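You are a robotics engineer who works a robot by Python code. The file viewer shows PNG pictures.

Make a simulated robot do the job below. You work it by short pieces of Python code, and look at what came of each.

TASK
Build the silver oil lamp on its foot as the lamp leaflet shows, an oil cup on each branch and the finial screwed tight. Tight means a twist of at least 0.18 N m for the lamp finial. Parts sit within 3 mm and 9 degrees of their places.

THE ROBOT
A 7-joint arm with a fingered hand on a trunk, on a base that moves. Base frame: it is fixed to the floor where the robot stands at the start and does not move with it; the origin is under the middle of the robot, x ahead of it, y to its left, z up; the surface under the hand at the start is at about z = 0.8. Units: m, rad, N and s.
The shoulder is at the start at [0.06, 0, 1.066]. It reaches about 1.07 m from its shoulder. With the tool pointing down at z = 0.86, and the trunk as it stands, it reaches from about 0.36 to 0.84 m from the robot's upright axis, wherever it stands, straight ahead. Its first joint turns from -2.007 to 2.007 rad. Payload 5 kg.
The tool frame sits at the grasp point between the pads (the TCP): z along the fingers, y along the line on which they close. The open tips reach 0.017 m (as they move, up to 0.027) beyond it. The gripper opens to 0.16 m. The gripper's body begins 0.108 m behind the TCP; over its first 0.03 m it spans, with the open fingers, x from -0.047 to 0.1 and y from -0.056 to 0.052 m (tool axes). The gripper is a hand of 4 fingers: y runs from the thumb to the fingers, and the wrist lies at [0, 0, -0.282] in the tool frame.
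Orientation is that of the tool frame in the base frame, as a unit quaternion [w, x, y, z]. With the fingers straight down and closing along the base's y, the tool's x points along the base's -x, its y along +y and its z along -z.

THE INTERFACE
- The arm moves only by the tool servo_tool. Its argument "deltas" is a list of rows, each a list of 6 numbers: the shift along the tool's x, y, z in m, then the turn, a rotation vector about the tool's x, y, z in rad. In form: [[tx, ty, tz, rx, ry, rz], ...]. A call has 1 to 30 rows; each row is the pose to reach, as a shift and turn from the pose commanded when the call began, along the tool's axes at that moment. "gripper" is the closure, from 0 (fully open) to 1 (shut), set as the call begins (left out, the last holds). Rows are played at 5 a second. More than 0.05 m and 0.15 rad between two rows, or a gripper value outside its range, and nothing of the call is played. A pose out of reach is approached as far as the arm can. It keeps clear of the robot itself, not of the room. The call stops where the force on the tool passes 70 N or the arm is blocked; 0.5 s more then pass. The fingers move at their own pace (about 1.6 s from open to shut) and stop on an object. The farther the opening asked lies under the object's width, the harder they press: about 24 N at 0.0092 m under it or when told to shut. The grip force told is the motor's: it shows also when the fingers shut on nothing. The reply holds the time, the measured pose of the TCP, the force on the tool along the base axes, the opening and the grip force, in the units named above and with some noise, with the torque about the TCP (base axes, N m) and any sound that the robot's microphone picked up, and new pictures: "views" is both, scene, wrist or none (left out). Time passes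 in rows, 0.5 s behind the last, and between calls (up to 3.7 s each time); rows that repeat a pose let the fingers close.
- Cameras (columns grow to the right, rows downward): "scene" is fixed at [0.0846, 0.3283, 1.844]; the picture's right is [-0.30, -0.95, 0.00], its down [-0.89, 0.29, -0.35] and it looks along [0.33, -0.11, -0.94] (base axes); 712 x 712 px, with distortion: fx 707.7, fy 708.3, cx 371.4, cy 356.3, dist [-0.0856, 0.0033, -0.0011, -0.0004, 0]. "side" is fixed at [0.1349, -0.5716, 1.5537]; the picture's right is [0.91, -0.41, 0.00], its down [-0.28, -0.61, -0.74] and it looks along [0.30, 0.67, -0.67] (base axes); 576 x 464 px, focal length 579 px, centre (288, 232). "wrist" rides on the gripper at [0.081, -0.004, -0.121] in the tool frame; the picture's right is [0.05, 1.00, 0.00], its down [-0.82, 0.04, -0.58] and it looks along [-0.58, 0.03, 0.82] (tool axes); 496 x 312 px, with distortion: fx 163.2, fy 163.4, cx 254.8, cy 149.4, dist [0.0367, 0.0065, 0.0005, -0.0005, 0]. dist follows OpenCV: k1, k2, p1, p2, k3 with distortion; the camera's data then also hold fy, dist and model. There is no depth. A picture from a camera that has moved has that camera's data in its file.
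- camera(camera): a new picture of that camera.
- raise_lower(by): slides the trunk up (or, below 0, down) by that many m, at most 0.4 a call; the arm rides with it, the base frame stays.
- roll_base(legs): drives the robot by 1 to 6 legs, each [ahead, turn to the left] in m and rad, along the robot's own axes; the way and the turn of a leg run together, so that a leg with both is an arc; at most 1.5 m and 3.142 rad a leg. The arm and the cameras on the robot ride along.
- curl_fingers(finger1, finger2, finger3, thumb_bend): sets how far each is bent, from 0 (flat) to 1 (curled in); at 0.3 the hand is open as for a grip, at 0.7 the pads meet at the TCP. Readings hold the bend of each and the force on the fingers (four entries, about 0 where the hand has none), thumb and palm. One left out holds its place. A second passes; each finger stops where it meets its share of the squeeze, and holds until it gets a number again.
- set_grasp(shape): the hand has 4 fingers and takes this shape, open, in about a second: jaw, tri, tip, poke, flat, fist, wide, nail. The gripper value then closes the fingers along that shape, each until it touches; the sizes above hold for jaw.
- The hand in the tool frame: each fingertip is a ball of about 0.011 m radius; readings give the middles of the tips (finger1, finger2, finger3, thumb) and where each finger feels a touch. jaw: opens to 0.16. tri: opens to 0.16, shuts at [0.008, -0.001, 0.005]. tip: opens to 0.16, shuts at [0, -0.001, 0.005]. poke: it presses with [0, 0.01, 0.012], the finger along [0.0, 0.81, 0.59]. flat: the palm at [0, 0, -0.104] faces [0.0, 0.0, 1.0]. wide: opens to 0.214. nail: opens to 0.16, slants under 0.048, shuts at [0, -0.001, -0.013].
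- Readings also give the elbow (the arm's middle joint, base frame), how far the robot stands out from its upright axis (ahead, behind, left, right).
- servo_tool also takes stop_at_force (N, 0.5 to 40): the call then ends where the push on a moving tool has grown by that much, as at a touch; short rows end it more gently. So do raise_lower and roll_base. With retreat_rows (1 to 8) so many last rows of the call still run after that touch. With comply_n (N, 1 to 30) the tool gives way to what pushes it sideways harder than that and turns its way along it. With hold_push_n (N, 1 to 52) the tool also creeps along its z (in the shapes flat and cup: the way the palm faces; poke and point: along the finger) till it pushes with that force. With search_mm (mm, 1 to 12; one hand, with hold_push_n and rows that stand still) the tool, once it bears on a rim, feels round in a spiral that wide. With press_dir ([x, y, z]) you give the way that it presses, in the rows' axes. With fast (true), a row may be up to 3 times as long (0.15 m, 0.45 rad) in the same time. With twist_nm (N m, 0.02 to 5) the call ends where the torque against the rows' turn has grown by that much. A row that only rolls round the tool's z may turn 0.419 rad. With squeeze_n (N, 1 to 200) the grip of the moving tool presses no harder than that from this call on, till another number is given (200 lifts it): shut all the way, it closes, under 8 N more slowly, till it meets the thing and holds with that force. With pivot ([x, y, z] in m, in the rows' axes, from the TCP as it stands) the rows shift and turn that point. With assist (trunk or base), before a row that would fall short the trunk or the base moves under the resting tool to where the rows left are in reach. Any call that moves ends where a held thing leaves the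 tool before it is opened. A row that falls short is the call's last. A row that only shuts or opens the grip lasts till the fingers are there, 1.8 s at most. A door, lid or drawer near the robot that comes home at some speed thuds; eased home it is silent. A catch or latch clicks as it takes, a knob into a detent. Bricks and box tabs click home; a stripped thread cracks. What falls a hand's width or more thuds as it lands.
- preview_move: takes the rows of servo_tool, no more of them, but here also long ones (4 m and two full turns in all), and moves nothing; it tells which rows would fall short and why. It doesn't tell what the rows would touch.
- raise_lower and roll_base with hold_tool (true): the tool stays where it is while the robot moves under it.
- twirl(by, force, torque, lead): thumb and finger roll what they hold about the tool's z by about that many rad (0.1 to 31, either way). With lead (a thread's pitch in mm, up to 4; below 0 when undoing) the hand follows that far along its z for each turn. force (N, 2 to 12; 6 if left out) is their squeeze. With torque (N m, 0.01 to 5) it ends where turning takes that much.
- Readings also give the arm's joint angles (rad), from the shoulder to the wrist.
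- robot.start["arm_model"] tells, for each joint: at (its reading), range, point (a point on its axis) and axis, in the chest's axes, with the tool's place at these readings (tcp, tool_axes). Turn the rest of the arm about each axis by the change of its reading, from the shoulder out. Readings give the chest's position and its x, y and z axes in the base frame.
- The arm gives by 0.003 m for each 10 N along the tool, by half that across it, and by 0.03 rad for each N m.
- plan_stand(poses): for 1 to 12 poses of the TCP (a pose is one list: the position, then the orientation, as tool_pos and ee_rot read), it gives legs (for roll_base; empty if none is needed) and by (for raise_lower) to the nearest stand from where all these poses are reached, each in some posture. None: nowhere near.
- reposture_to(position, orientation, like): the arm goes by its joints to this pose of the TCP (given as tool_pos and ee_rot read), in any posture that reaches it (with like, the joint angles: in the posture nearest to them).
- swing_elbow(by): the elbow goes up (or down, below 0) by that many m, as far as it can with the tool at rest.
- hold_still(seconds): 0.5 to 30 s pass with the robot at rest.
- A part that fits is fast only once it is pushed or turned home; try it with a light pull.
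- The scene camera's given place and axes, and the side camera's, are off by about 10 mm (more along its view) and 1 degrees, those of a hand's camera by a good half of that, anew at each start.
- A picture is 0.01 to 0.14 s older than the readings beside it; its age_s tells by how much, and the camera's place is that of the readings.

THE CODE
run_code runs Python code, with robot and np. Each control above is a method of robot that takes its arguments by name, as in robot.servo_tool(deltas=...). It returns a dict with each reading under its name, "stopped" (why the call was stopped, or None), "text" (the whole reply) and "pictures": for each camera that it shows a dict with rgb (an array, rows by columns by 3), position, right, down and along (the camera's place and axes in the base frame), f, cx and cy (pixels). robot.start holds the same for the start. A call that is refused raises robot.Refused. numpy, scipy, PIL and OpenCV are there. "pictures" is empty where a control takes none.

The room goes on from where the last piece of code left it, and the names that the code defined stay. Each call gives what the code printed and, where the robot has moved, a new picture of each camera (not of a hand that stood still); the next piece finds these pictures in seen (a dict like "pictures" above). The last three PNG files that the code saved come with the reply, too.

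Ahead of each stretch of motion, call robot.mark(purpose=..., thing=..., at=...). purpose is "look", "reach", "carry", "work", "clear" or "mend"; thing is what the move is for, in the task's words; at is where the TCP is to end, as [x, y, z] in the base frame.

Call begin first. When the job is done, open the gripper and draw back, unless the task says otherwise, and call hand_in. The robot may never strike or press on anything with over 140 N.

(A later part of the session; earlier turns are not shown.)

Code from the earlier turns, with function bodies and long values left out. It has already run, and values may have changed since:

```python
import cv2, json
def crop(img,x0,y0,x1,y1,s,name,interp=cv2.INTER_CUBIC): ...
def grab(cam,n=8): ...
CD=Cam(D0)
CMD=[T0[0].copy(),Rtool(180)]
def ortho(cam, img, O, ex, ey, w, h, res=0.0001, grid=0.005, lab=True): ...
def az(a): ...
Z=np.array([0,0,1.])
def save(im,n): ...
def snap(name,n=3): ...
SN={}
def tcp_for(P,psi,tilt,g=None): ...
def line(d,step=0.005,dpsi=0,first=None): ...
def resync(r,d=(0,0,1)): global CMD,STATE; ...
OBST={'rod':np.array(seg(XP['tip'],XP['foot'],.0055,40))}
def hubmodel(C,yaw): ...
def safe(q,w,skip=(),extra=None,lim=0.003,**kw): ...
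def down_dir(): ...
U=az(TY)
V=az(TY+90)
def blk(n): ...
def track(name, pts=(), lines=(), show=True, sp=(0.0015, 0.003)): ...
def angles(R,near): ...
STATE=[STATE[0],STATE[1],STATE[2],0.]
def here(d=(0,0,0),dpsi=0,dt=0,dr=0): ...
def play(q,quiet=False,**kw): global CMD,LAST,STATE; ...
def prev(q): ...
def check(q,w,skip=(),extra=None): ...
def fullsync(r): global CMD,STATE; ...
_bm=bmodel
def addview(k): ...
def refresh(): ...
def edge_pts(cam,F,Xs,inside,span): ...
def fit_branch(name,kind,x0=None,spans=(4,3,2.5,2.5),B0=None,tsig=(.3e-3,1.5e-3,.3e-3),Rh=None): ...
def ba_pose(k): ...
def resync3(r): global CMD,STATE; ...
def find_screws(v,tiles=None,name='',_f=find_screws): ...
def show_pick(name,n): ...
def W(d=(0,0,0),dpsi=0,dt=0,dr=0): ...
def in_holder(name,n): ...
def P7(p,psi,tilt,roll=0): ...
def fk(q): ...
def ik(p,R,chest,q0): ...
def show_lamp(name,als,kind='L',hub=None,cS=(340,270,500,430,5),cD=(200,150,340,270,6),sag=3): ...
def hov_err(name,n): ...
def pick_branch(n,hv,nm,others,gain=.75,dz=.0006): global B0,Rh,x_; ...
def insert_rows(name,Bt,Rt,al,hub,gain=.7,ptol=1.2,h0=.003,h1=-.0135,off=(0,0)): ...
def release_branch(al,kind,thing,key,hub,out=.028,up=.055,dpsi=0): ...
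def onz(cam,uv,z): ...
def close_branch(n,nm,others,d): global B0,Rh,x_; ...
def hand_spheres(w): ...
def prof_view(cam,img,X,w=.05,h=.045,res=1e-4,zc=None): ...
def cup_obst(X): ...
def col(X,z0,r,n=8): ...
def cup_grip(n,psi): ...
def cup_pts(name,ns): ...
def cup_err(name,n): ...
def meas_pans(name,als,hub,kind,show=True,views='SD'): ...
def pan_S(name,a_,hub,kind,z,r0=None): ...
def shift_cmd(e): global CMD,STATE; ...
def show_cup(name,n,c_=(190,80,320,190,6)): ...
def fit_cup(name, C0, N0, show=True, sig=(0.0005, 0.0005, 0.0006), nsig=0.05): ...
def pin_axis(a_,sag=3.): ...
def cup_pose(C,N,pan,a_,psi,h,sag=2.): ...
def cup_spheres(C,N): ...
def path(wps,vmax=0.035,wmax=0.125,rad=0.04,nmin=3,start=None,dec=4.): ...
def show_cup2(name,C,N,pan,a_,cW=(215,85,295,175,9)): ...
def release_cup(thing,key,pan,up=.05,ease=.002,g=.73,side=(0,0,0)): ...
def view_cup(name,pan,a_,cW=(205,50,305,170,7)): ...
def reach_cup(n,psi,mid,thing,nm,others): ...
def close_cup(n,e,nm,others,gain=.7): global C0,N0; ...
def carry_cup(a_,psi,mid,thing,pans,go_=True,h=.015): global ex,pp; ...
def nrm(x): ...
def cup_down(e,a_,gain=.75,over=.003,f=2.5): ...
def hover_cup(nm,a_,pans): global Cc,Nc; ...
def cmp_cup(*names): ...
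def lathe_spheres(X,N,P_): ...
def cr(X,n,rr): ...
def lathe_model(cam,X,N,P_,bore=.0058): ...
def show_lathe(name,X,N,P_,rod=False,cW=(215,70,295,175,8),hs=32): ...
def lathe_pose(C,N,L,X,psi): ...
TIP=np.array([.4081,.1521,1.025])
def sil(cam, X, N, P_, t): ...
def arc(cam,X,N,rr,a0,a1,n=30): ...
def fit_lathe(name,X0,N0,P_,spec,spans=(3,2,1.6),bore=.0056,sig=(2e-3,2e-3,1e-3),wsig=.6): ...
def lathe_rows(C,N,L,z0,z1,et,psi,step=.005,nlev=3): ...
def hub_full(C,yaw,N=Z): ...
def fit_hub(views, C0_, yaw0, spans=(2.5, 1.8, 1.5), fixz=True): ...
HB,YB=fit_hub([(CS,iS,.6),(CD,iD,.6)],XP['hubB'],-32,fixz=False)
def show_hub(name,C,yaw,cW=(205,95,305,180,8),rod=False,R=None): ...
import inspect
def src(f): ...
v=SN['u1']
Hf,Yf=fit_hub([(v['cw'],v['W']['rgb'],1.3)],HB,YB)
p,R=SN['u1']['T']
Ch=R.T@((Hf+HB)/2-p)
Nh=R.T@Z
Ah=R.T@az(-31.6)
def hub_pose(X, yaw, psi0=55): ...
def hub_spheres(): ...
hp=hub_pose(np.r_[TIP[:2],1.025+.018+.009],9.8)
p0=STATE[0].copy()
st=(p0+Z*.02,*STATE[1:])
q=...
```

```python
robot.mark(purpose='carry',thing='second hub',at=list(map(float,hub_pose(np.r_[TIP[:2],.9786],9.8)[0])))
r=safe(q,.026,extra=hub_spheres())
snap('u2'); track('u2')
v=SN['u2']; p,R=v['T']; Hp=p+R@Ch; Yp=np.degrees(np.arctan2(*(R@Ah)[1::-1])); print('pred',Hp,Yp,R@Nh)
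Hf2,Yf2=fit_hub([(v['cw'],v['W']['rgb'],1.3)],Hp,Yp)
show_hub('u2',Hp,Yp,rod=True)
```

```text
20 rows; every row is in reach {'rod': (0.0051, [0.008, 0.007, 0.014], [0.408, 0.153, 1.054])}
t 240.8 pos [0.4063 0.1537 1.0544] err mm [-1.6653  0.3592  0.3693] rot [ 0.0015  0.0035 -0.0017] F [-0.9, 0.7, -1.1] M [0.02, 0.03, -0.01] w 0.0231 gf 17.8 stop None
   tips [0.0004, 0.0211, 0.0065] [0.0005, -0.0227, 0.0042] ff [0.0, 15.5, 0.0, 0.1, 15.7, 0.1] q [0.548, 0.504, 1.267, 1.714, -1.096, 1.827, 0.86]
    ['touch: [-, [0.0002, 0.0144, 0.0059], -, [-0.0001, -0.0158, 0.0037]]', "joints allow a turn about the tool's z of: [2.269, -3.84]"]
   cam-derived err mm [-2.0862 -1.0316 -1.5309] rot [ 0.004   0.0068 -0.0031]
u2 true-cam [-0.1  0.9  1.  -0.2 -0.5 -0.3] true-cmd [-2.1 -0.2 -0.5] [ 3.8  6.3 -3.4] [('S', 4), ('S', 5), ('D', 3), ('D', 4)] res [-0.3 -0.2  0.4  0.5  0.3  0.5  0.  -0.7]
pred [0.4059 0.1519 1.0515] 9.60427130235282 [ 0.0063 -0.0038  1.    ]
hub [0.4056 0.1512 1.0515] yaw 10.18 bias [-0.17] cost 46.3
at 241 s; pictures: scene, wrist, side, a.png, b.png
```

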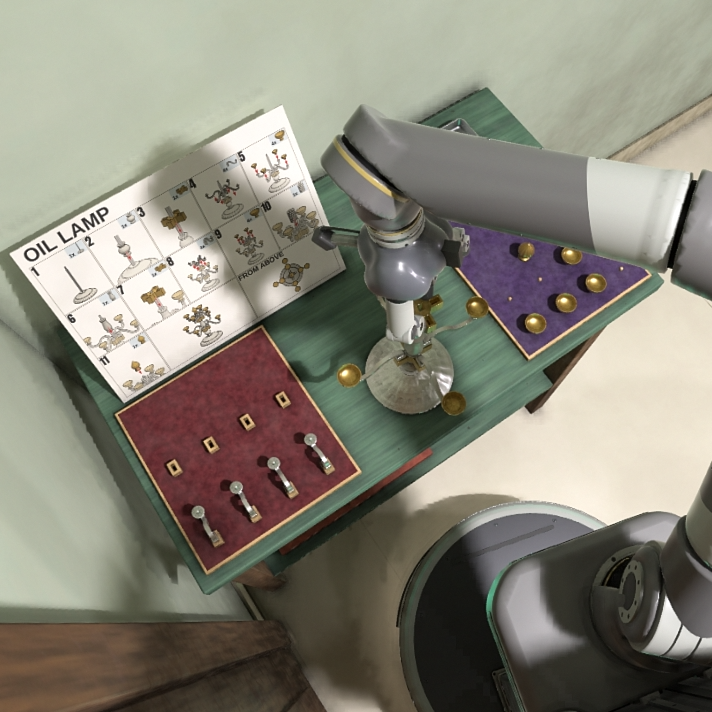

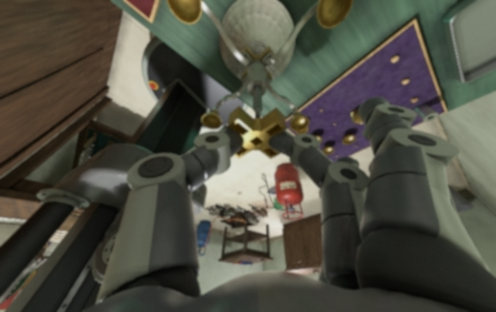

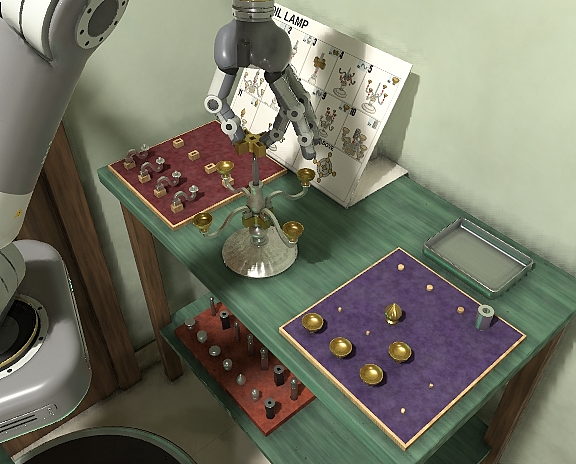

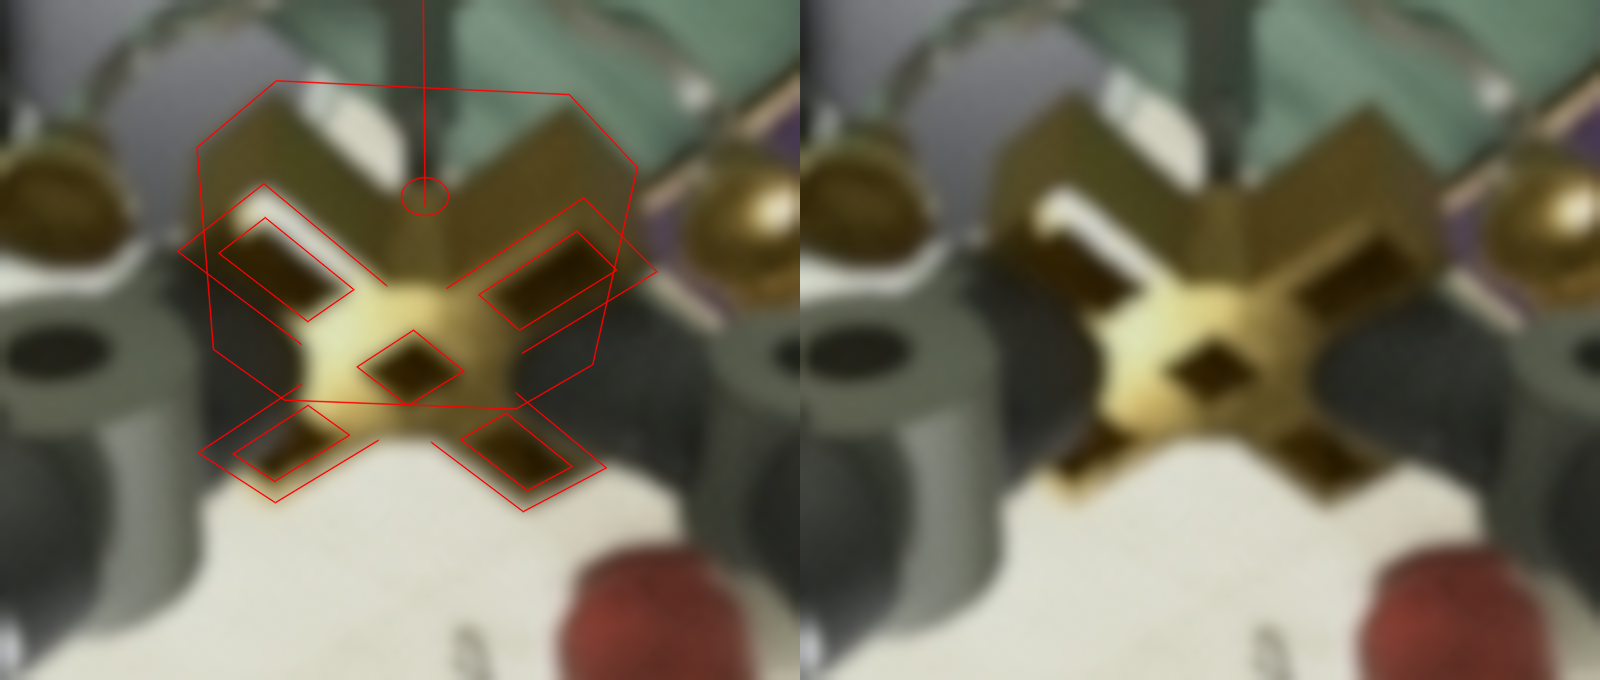

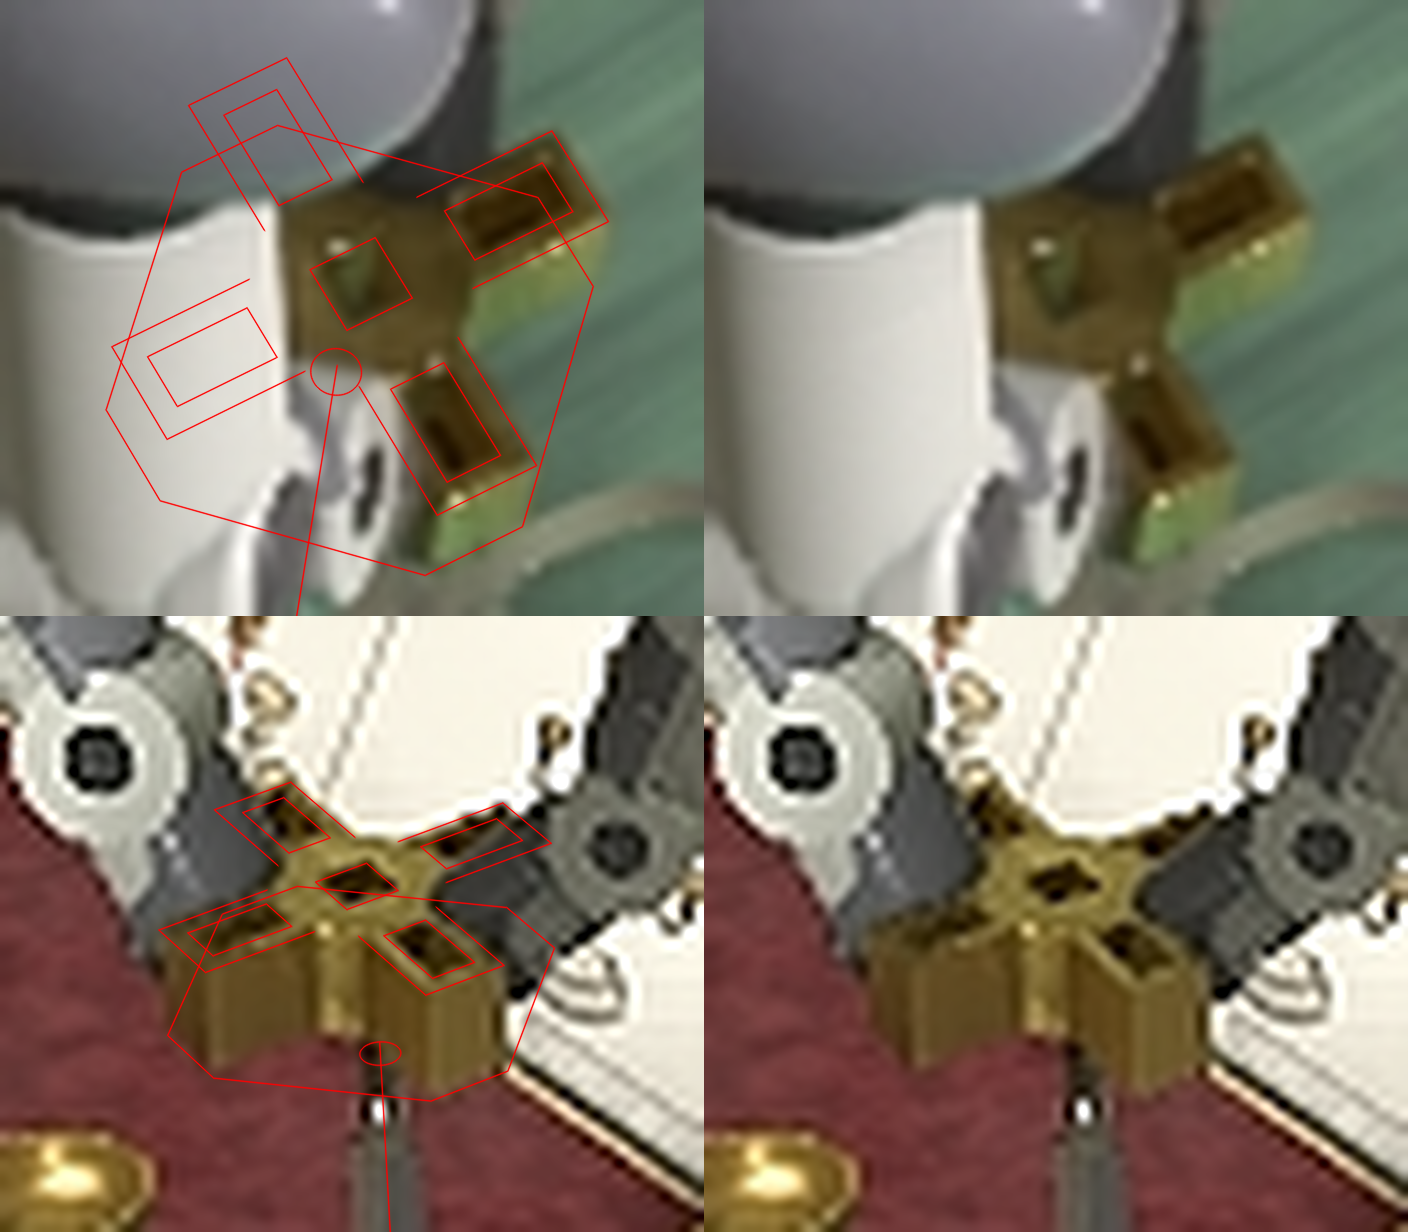

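```python
f=np.array([.0017,.0003,0])
q=[here(f*.8-Z*.001),here(f-Z*.004)]+[here(f-Z*d) for d in np.r_[.008,.012,.017,.021,.024,.027,.030,.033,np.arange(.038,.0701,.005),.072,.075]]
print(len(q),check(q,.026,skip=('rod','vase')))
r=play(q,stop_at_force=3.5)
if r['stopped']: resync(r)
snap('u3'); track('u3')
v=SN['u3']; p,R=v['T']; Hp=p+R@Ch; Yp=np.degrees(np.arctan2(*(R@Ah)[1::-1])); print('pred',Hp,Yp,R@Nh)
show_hub('u3',Hp,Yp,rod=True)
```

```text
19 {}
t 245.0 pos [0.408  0.1535 0.9798] err mm [-1.6653 -0.1408  0.7693] rot [ 0.0015  0.0035 -0.0017] F [0.0, -0.6, 0.1] M [0.02, -0.06, 0.02] w 0.0226 gf 18.0 stop None
   tips [0.0004, 0.0211, 0.0065] [0.0005, -0.0227, 0.0042] ff [0.0, 16.7, 0.1, 0.0, 16.2, 0.0] q [0.504, 0.597, 1.211, 1.813, -1.112, 1.651, 1.019]
    ['touch: [-, [-0.0003, 0.014, 0.0063], -, [0.0001, -0.0165, 0.0035]]', "joints allow a turn about the tool's z of: [2.094, -4.014]"]
   cam-derived err mm [-1.8426  0.0175 -0.6983] rot [ 0.0047  0.0066 -0.0029]
u3 true-cam [-0.1  0.2  1.5 -0.2 -0.2 -0. ] true-cmd [-2.   0.2  0.8] [ 4.5  6.4 -2.9] [('S', 4), ('D', 3), ('D', 4)] res [-0.   0.1  0.3  0.1 -0.1  0. ]
pred [0.4078 0.1526 0.9778] 9.634315660203802 [ 0.0064 -0.0045  1.    ]
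at 245 s; pictures: scene, wrist, side, a.png, b.png
```

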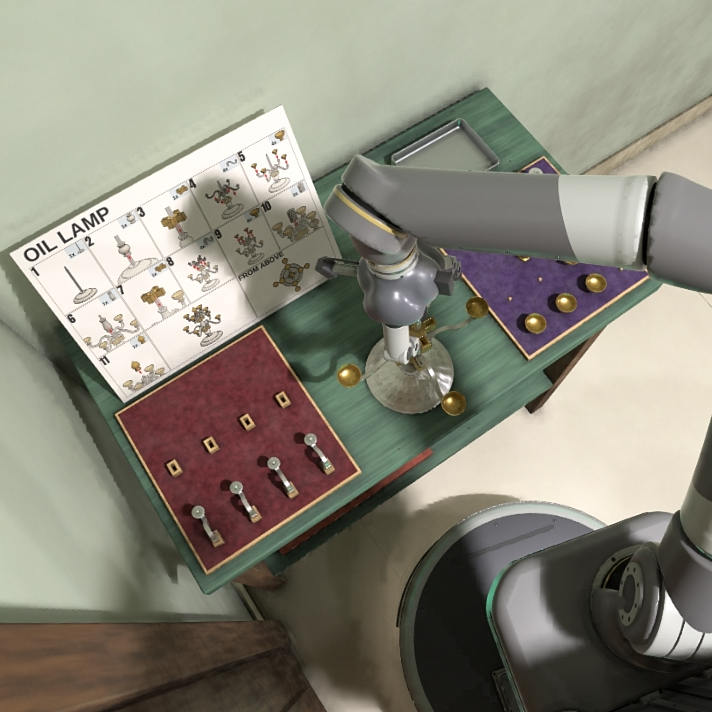

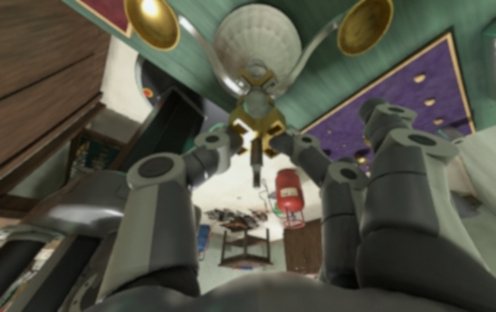

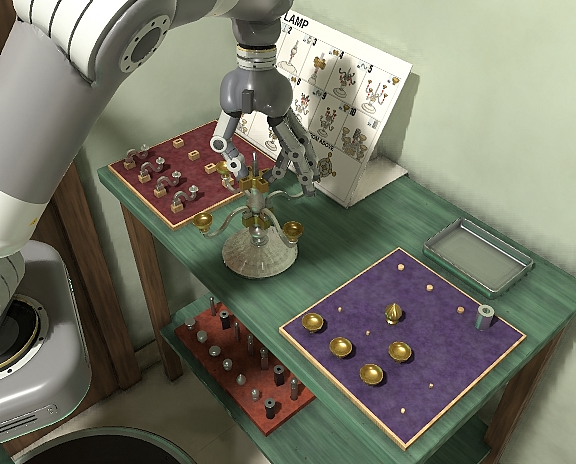

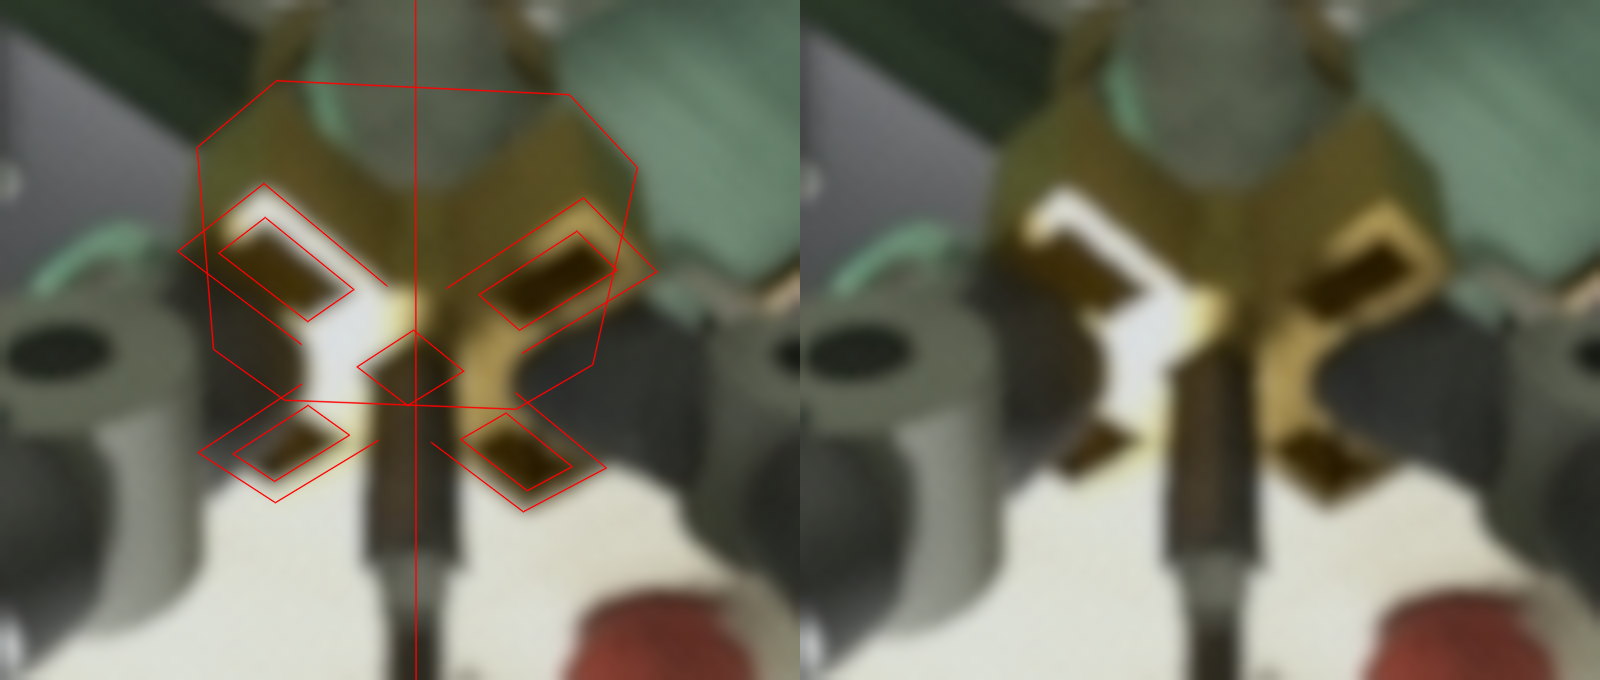

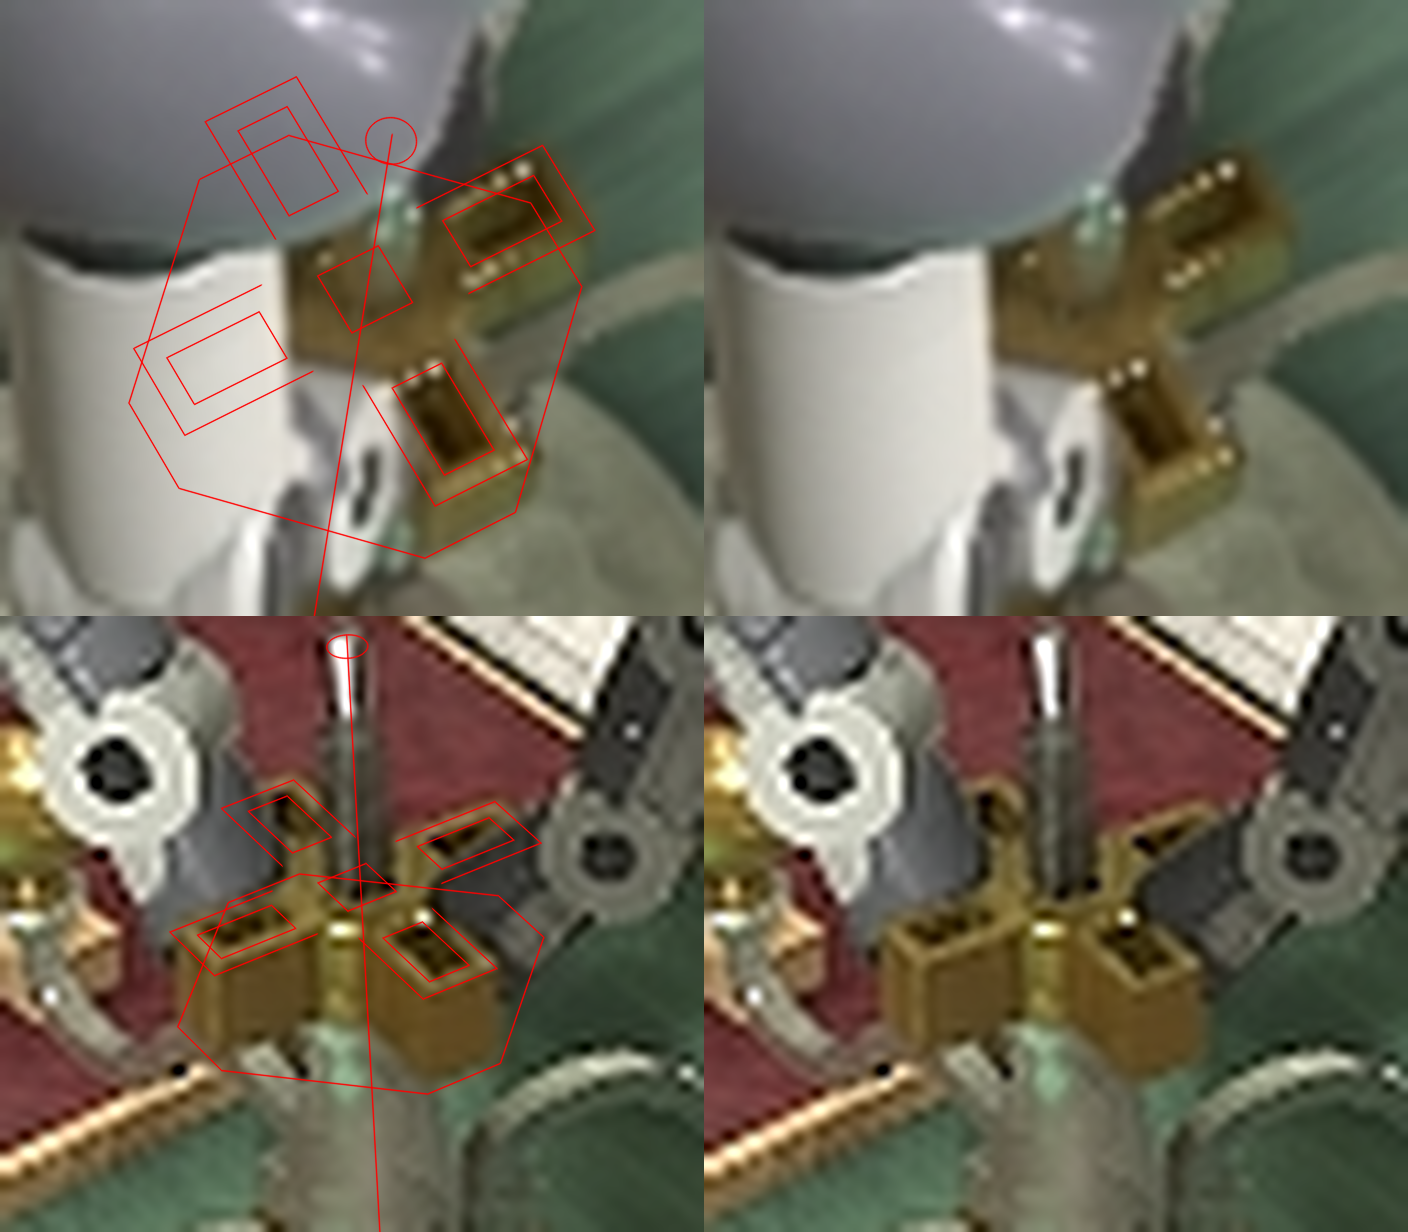

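```python
r=play(line(-Z*.0045,.0015),stop_at_force=3.5)
if r['stopped']: resync(r)
snap('u4'); track('u4')
v=SN['u4']; p,R=v['T']; Hp=p+R@Ch; Yp=np.degrees(np.arctan2(*(R@Ah)[1::-1])); print('pred',Hp,Yp,R@Nh)
show_hub('u4',Hp,Yp,rod=True)
```

```text
t 246.0 pos [0.408  0.1535 0.98  ] err mm [-1.6653 -0.1408  5.4693] rot [ 0.0015  0.0035 -0.0017] F [-0.6, 0.3, -1.0] M [-0.01, -0.01, 0.02] w 0.0226 gf 17.6 stop stopped in row 3: the force on the tool changed by as much as was asked; the commanded pose now lies on the row's line, as far along as the tool got
   tips [0.0004, 0.0211, 0.0065] [0.0005, -0.0227, 0.0042] ff [0.0, 16.3, 0.0, 0.0, 16.1, 0.0] q [0.504, 0.597, 1.21, 1.813, -1.11, 1.651, 1.019]
    ['touch: [-, [0.0001, 0.0139, 0.0063], -, [-0.0002, -0.0166, 0.004]]', "joints allow a turn about the tool's z of: [2.094, -4.014]", "stopped in row 3: the force on the tool changed by as much as was asked; the commanded pose now lies on the row's line, as far along as the tool got"]
   cam-derived err mm [-1.7496  0.0119  3.9536] rot [ 0.0046  0.0057 -0.0028]
u4 true-cam [-0.2  0.2  0.8 -0.2 -0.2  0.1] true-cmd [-2.   0.2  0.8] [ 4.4  5.5 -2.7] [('S', 4), ('D', 3), ('D', 4)] res [ 0.  -0.  -0.3  0.1  0.4 -0. ]
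pred [0.4078 0.1526 0.9772] 9.645807608508589 [ 0.0055 -0.0044  1.    ]
at 246 s; pictures: scene, wrist, side, a.png, b.png
```

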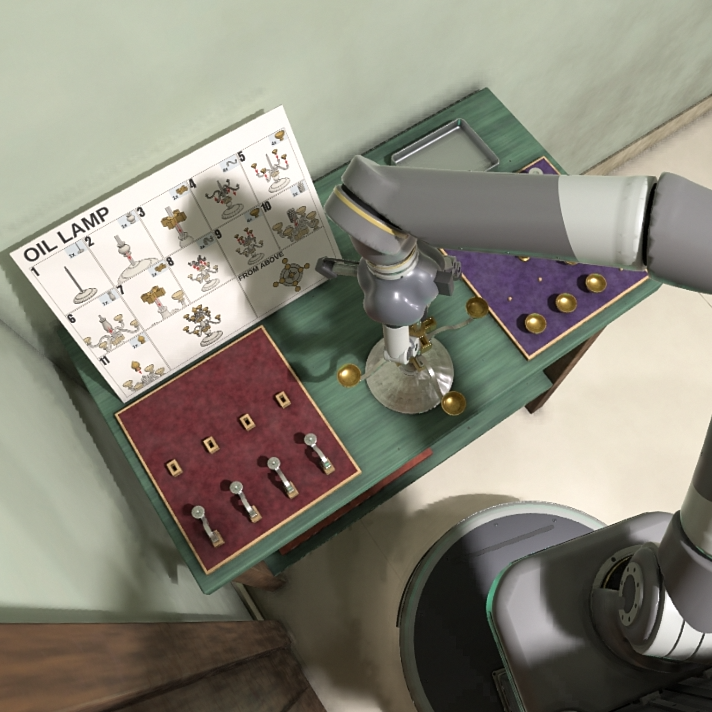

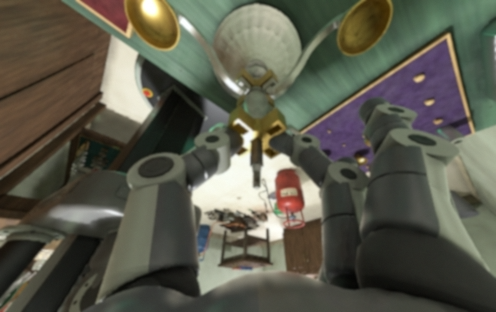

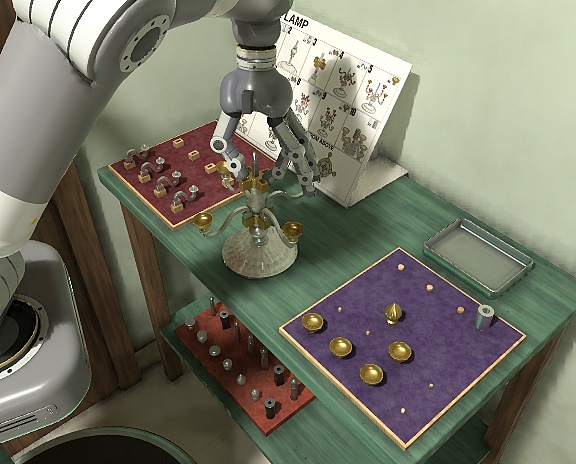

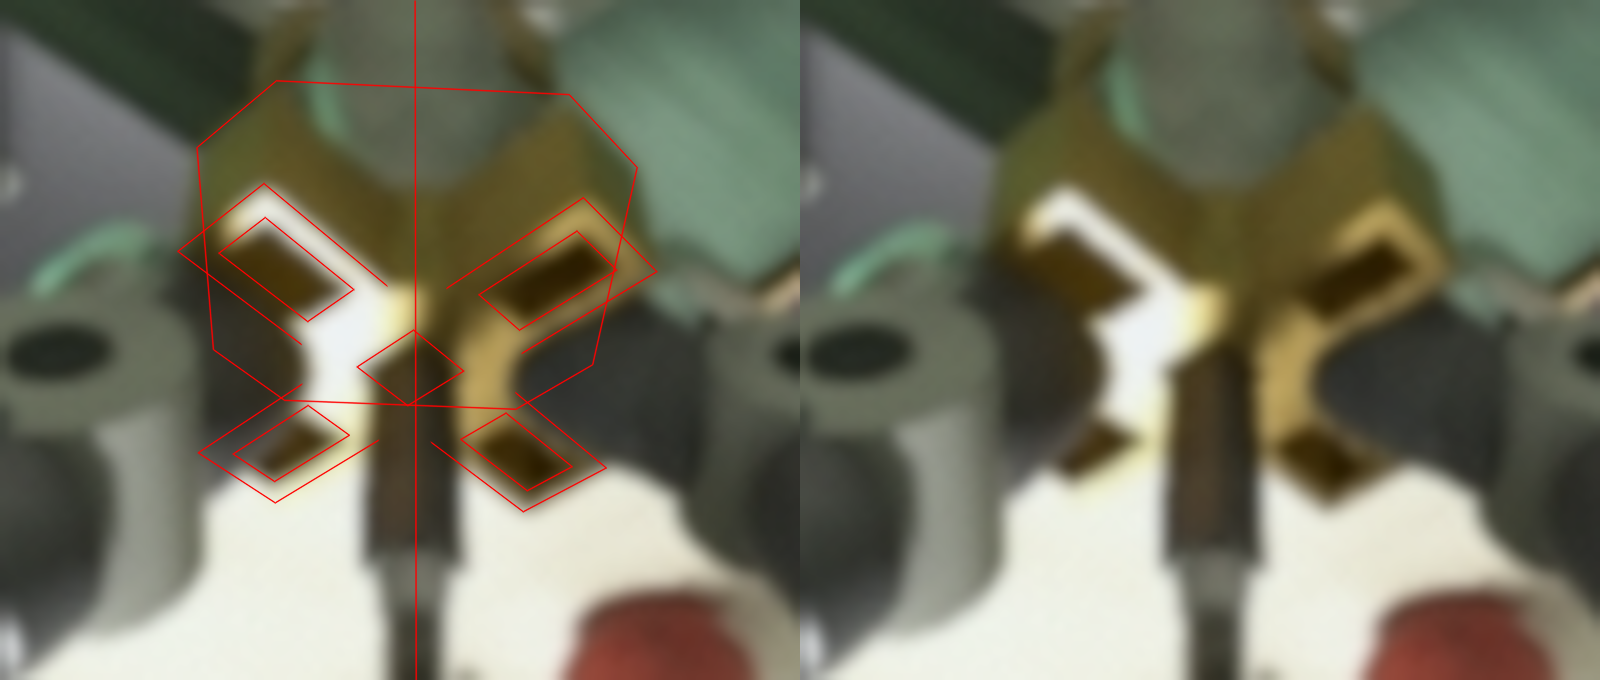

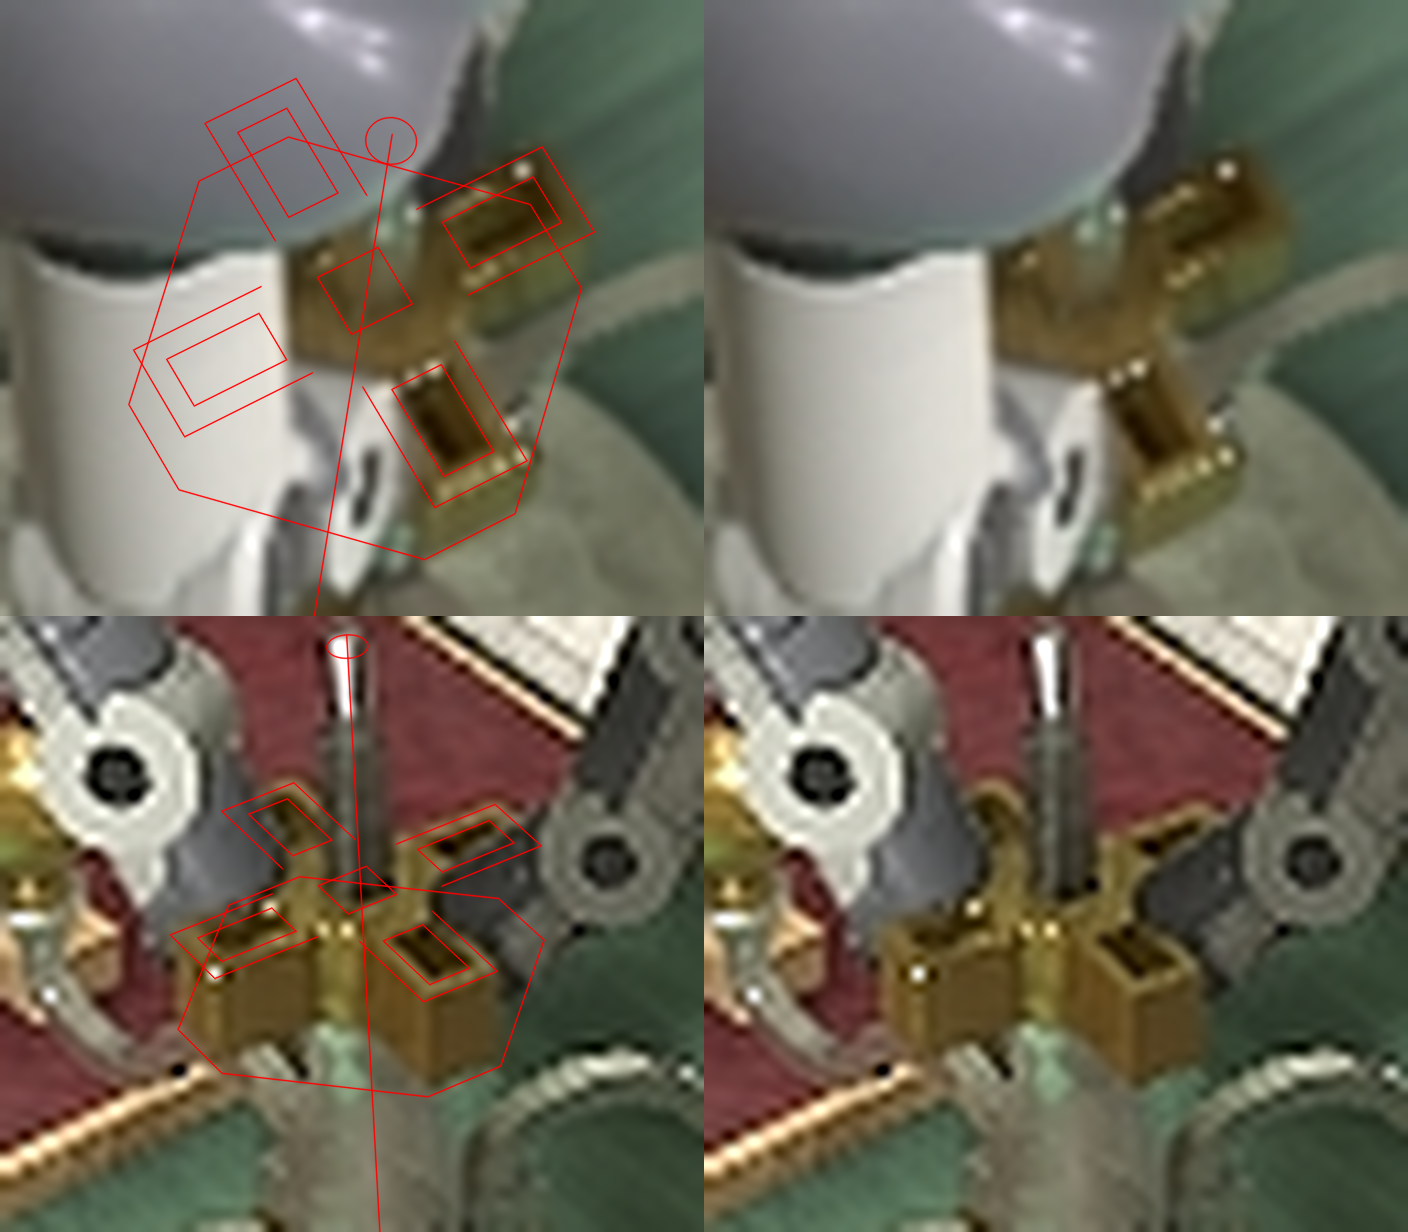

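```python
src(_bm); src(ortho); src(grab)
# side-plane orthoviews of S1..S4 from the side camera
Dm=np.mean([SN[k]['D']['rgb'].astype(float) for k in('u2','u3','u4')],0).astype(np.uint8)
Sm=np.mean([SN[k]['S']['rgb'].astype(float) for k in('u0','u1')],0).astype(np.uint8)
o=[]
for n in('S1','S2','S3','S4'):
    O=blk(n)+U*.02-V*.003
    o.append(ortho(CD,Dm,O,U,Z,.07,.056,1e-4))
print(o[0].shape)
save(np.vstack([np.hstack(o[:2]),np.hstack(o[2:])]),'a.png')
crop(Sm,175,420,345,560,8,'b.png',cv2.INTER_LANCZOS4)
crop(SN['p0']['W']['rgb'],100,0,400,200,5,'c.png',cv2.INTER_LANCZOS4)
```

```text
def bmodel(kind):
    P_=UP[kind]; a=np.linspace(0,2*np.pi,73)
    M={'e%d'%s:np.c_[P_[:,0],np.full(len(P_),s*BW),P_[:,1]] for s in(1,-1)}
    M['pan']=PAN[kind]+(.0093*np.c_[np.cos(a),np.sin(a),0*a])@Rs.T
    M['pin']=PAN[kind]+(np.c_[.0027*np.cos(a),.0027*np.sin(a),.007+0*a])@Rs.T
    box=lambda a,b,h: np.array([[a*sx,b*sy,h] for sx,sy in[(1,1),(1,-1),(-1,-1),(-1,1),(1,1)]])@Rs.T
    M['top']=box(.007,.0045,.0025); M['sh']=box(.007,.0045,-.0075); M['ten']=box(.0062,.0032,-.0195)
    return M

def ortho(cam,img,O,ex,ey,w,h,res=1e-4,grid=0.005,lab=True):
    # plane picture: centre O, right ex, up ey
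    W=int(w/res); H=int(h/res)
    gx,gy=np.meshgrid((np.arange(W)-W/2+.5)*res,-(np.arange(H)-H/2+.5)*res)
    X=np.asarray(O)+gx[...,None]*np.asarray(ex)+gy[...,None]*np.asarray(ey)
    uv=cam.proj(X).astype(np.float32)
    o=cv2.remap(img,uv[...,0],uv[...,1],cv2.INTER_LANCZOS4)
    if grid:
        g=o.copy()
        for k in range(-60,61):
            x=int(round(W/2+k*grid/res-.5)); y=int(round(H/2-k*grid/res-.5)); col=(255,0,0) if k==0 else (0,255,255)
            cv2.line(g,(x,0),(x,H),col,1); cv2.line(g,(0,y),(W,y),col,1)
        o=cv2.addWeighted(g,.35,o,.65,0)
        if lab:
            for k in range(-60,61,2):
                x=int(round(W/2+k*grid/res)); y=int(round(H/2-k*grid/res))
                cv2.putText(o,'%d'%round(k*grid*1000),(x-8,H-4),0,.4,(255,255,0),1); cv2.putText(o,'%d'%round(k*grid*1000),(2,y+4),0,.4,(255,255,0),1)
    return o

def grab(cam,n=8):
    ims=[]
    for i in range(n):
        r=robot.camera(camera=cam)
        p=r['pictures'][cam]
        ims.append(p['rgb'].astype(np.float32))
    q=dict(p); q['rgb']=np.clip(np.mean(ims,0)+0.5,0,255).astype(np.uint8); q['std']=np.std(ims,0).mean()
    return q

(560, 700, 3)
at 246 s; pictures: a.png, b.png, c.png
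```

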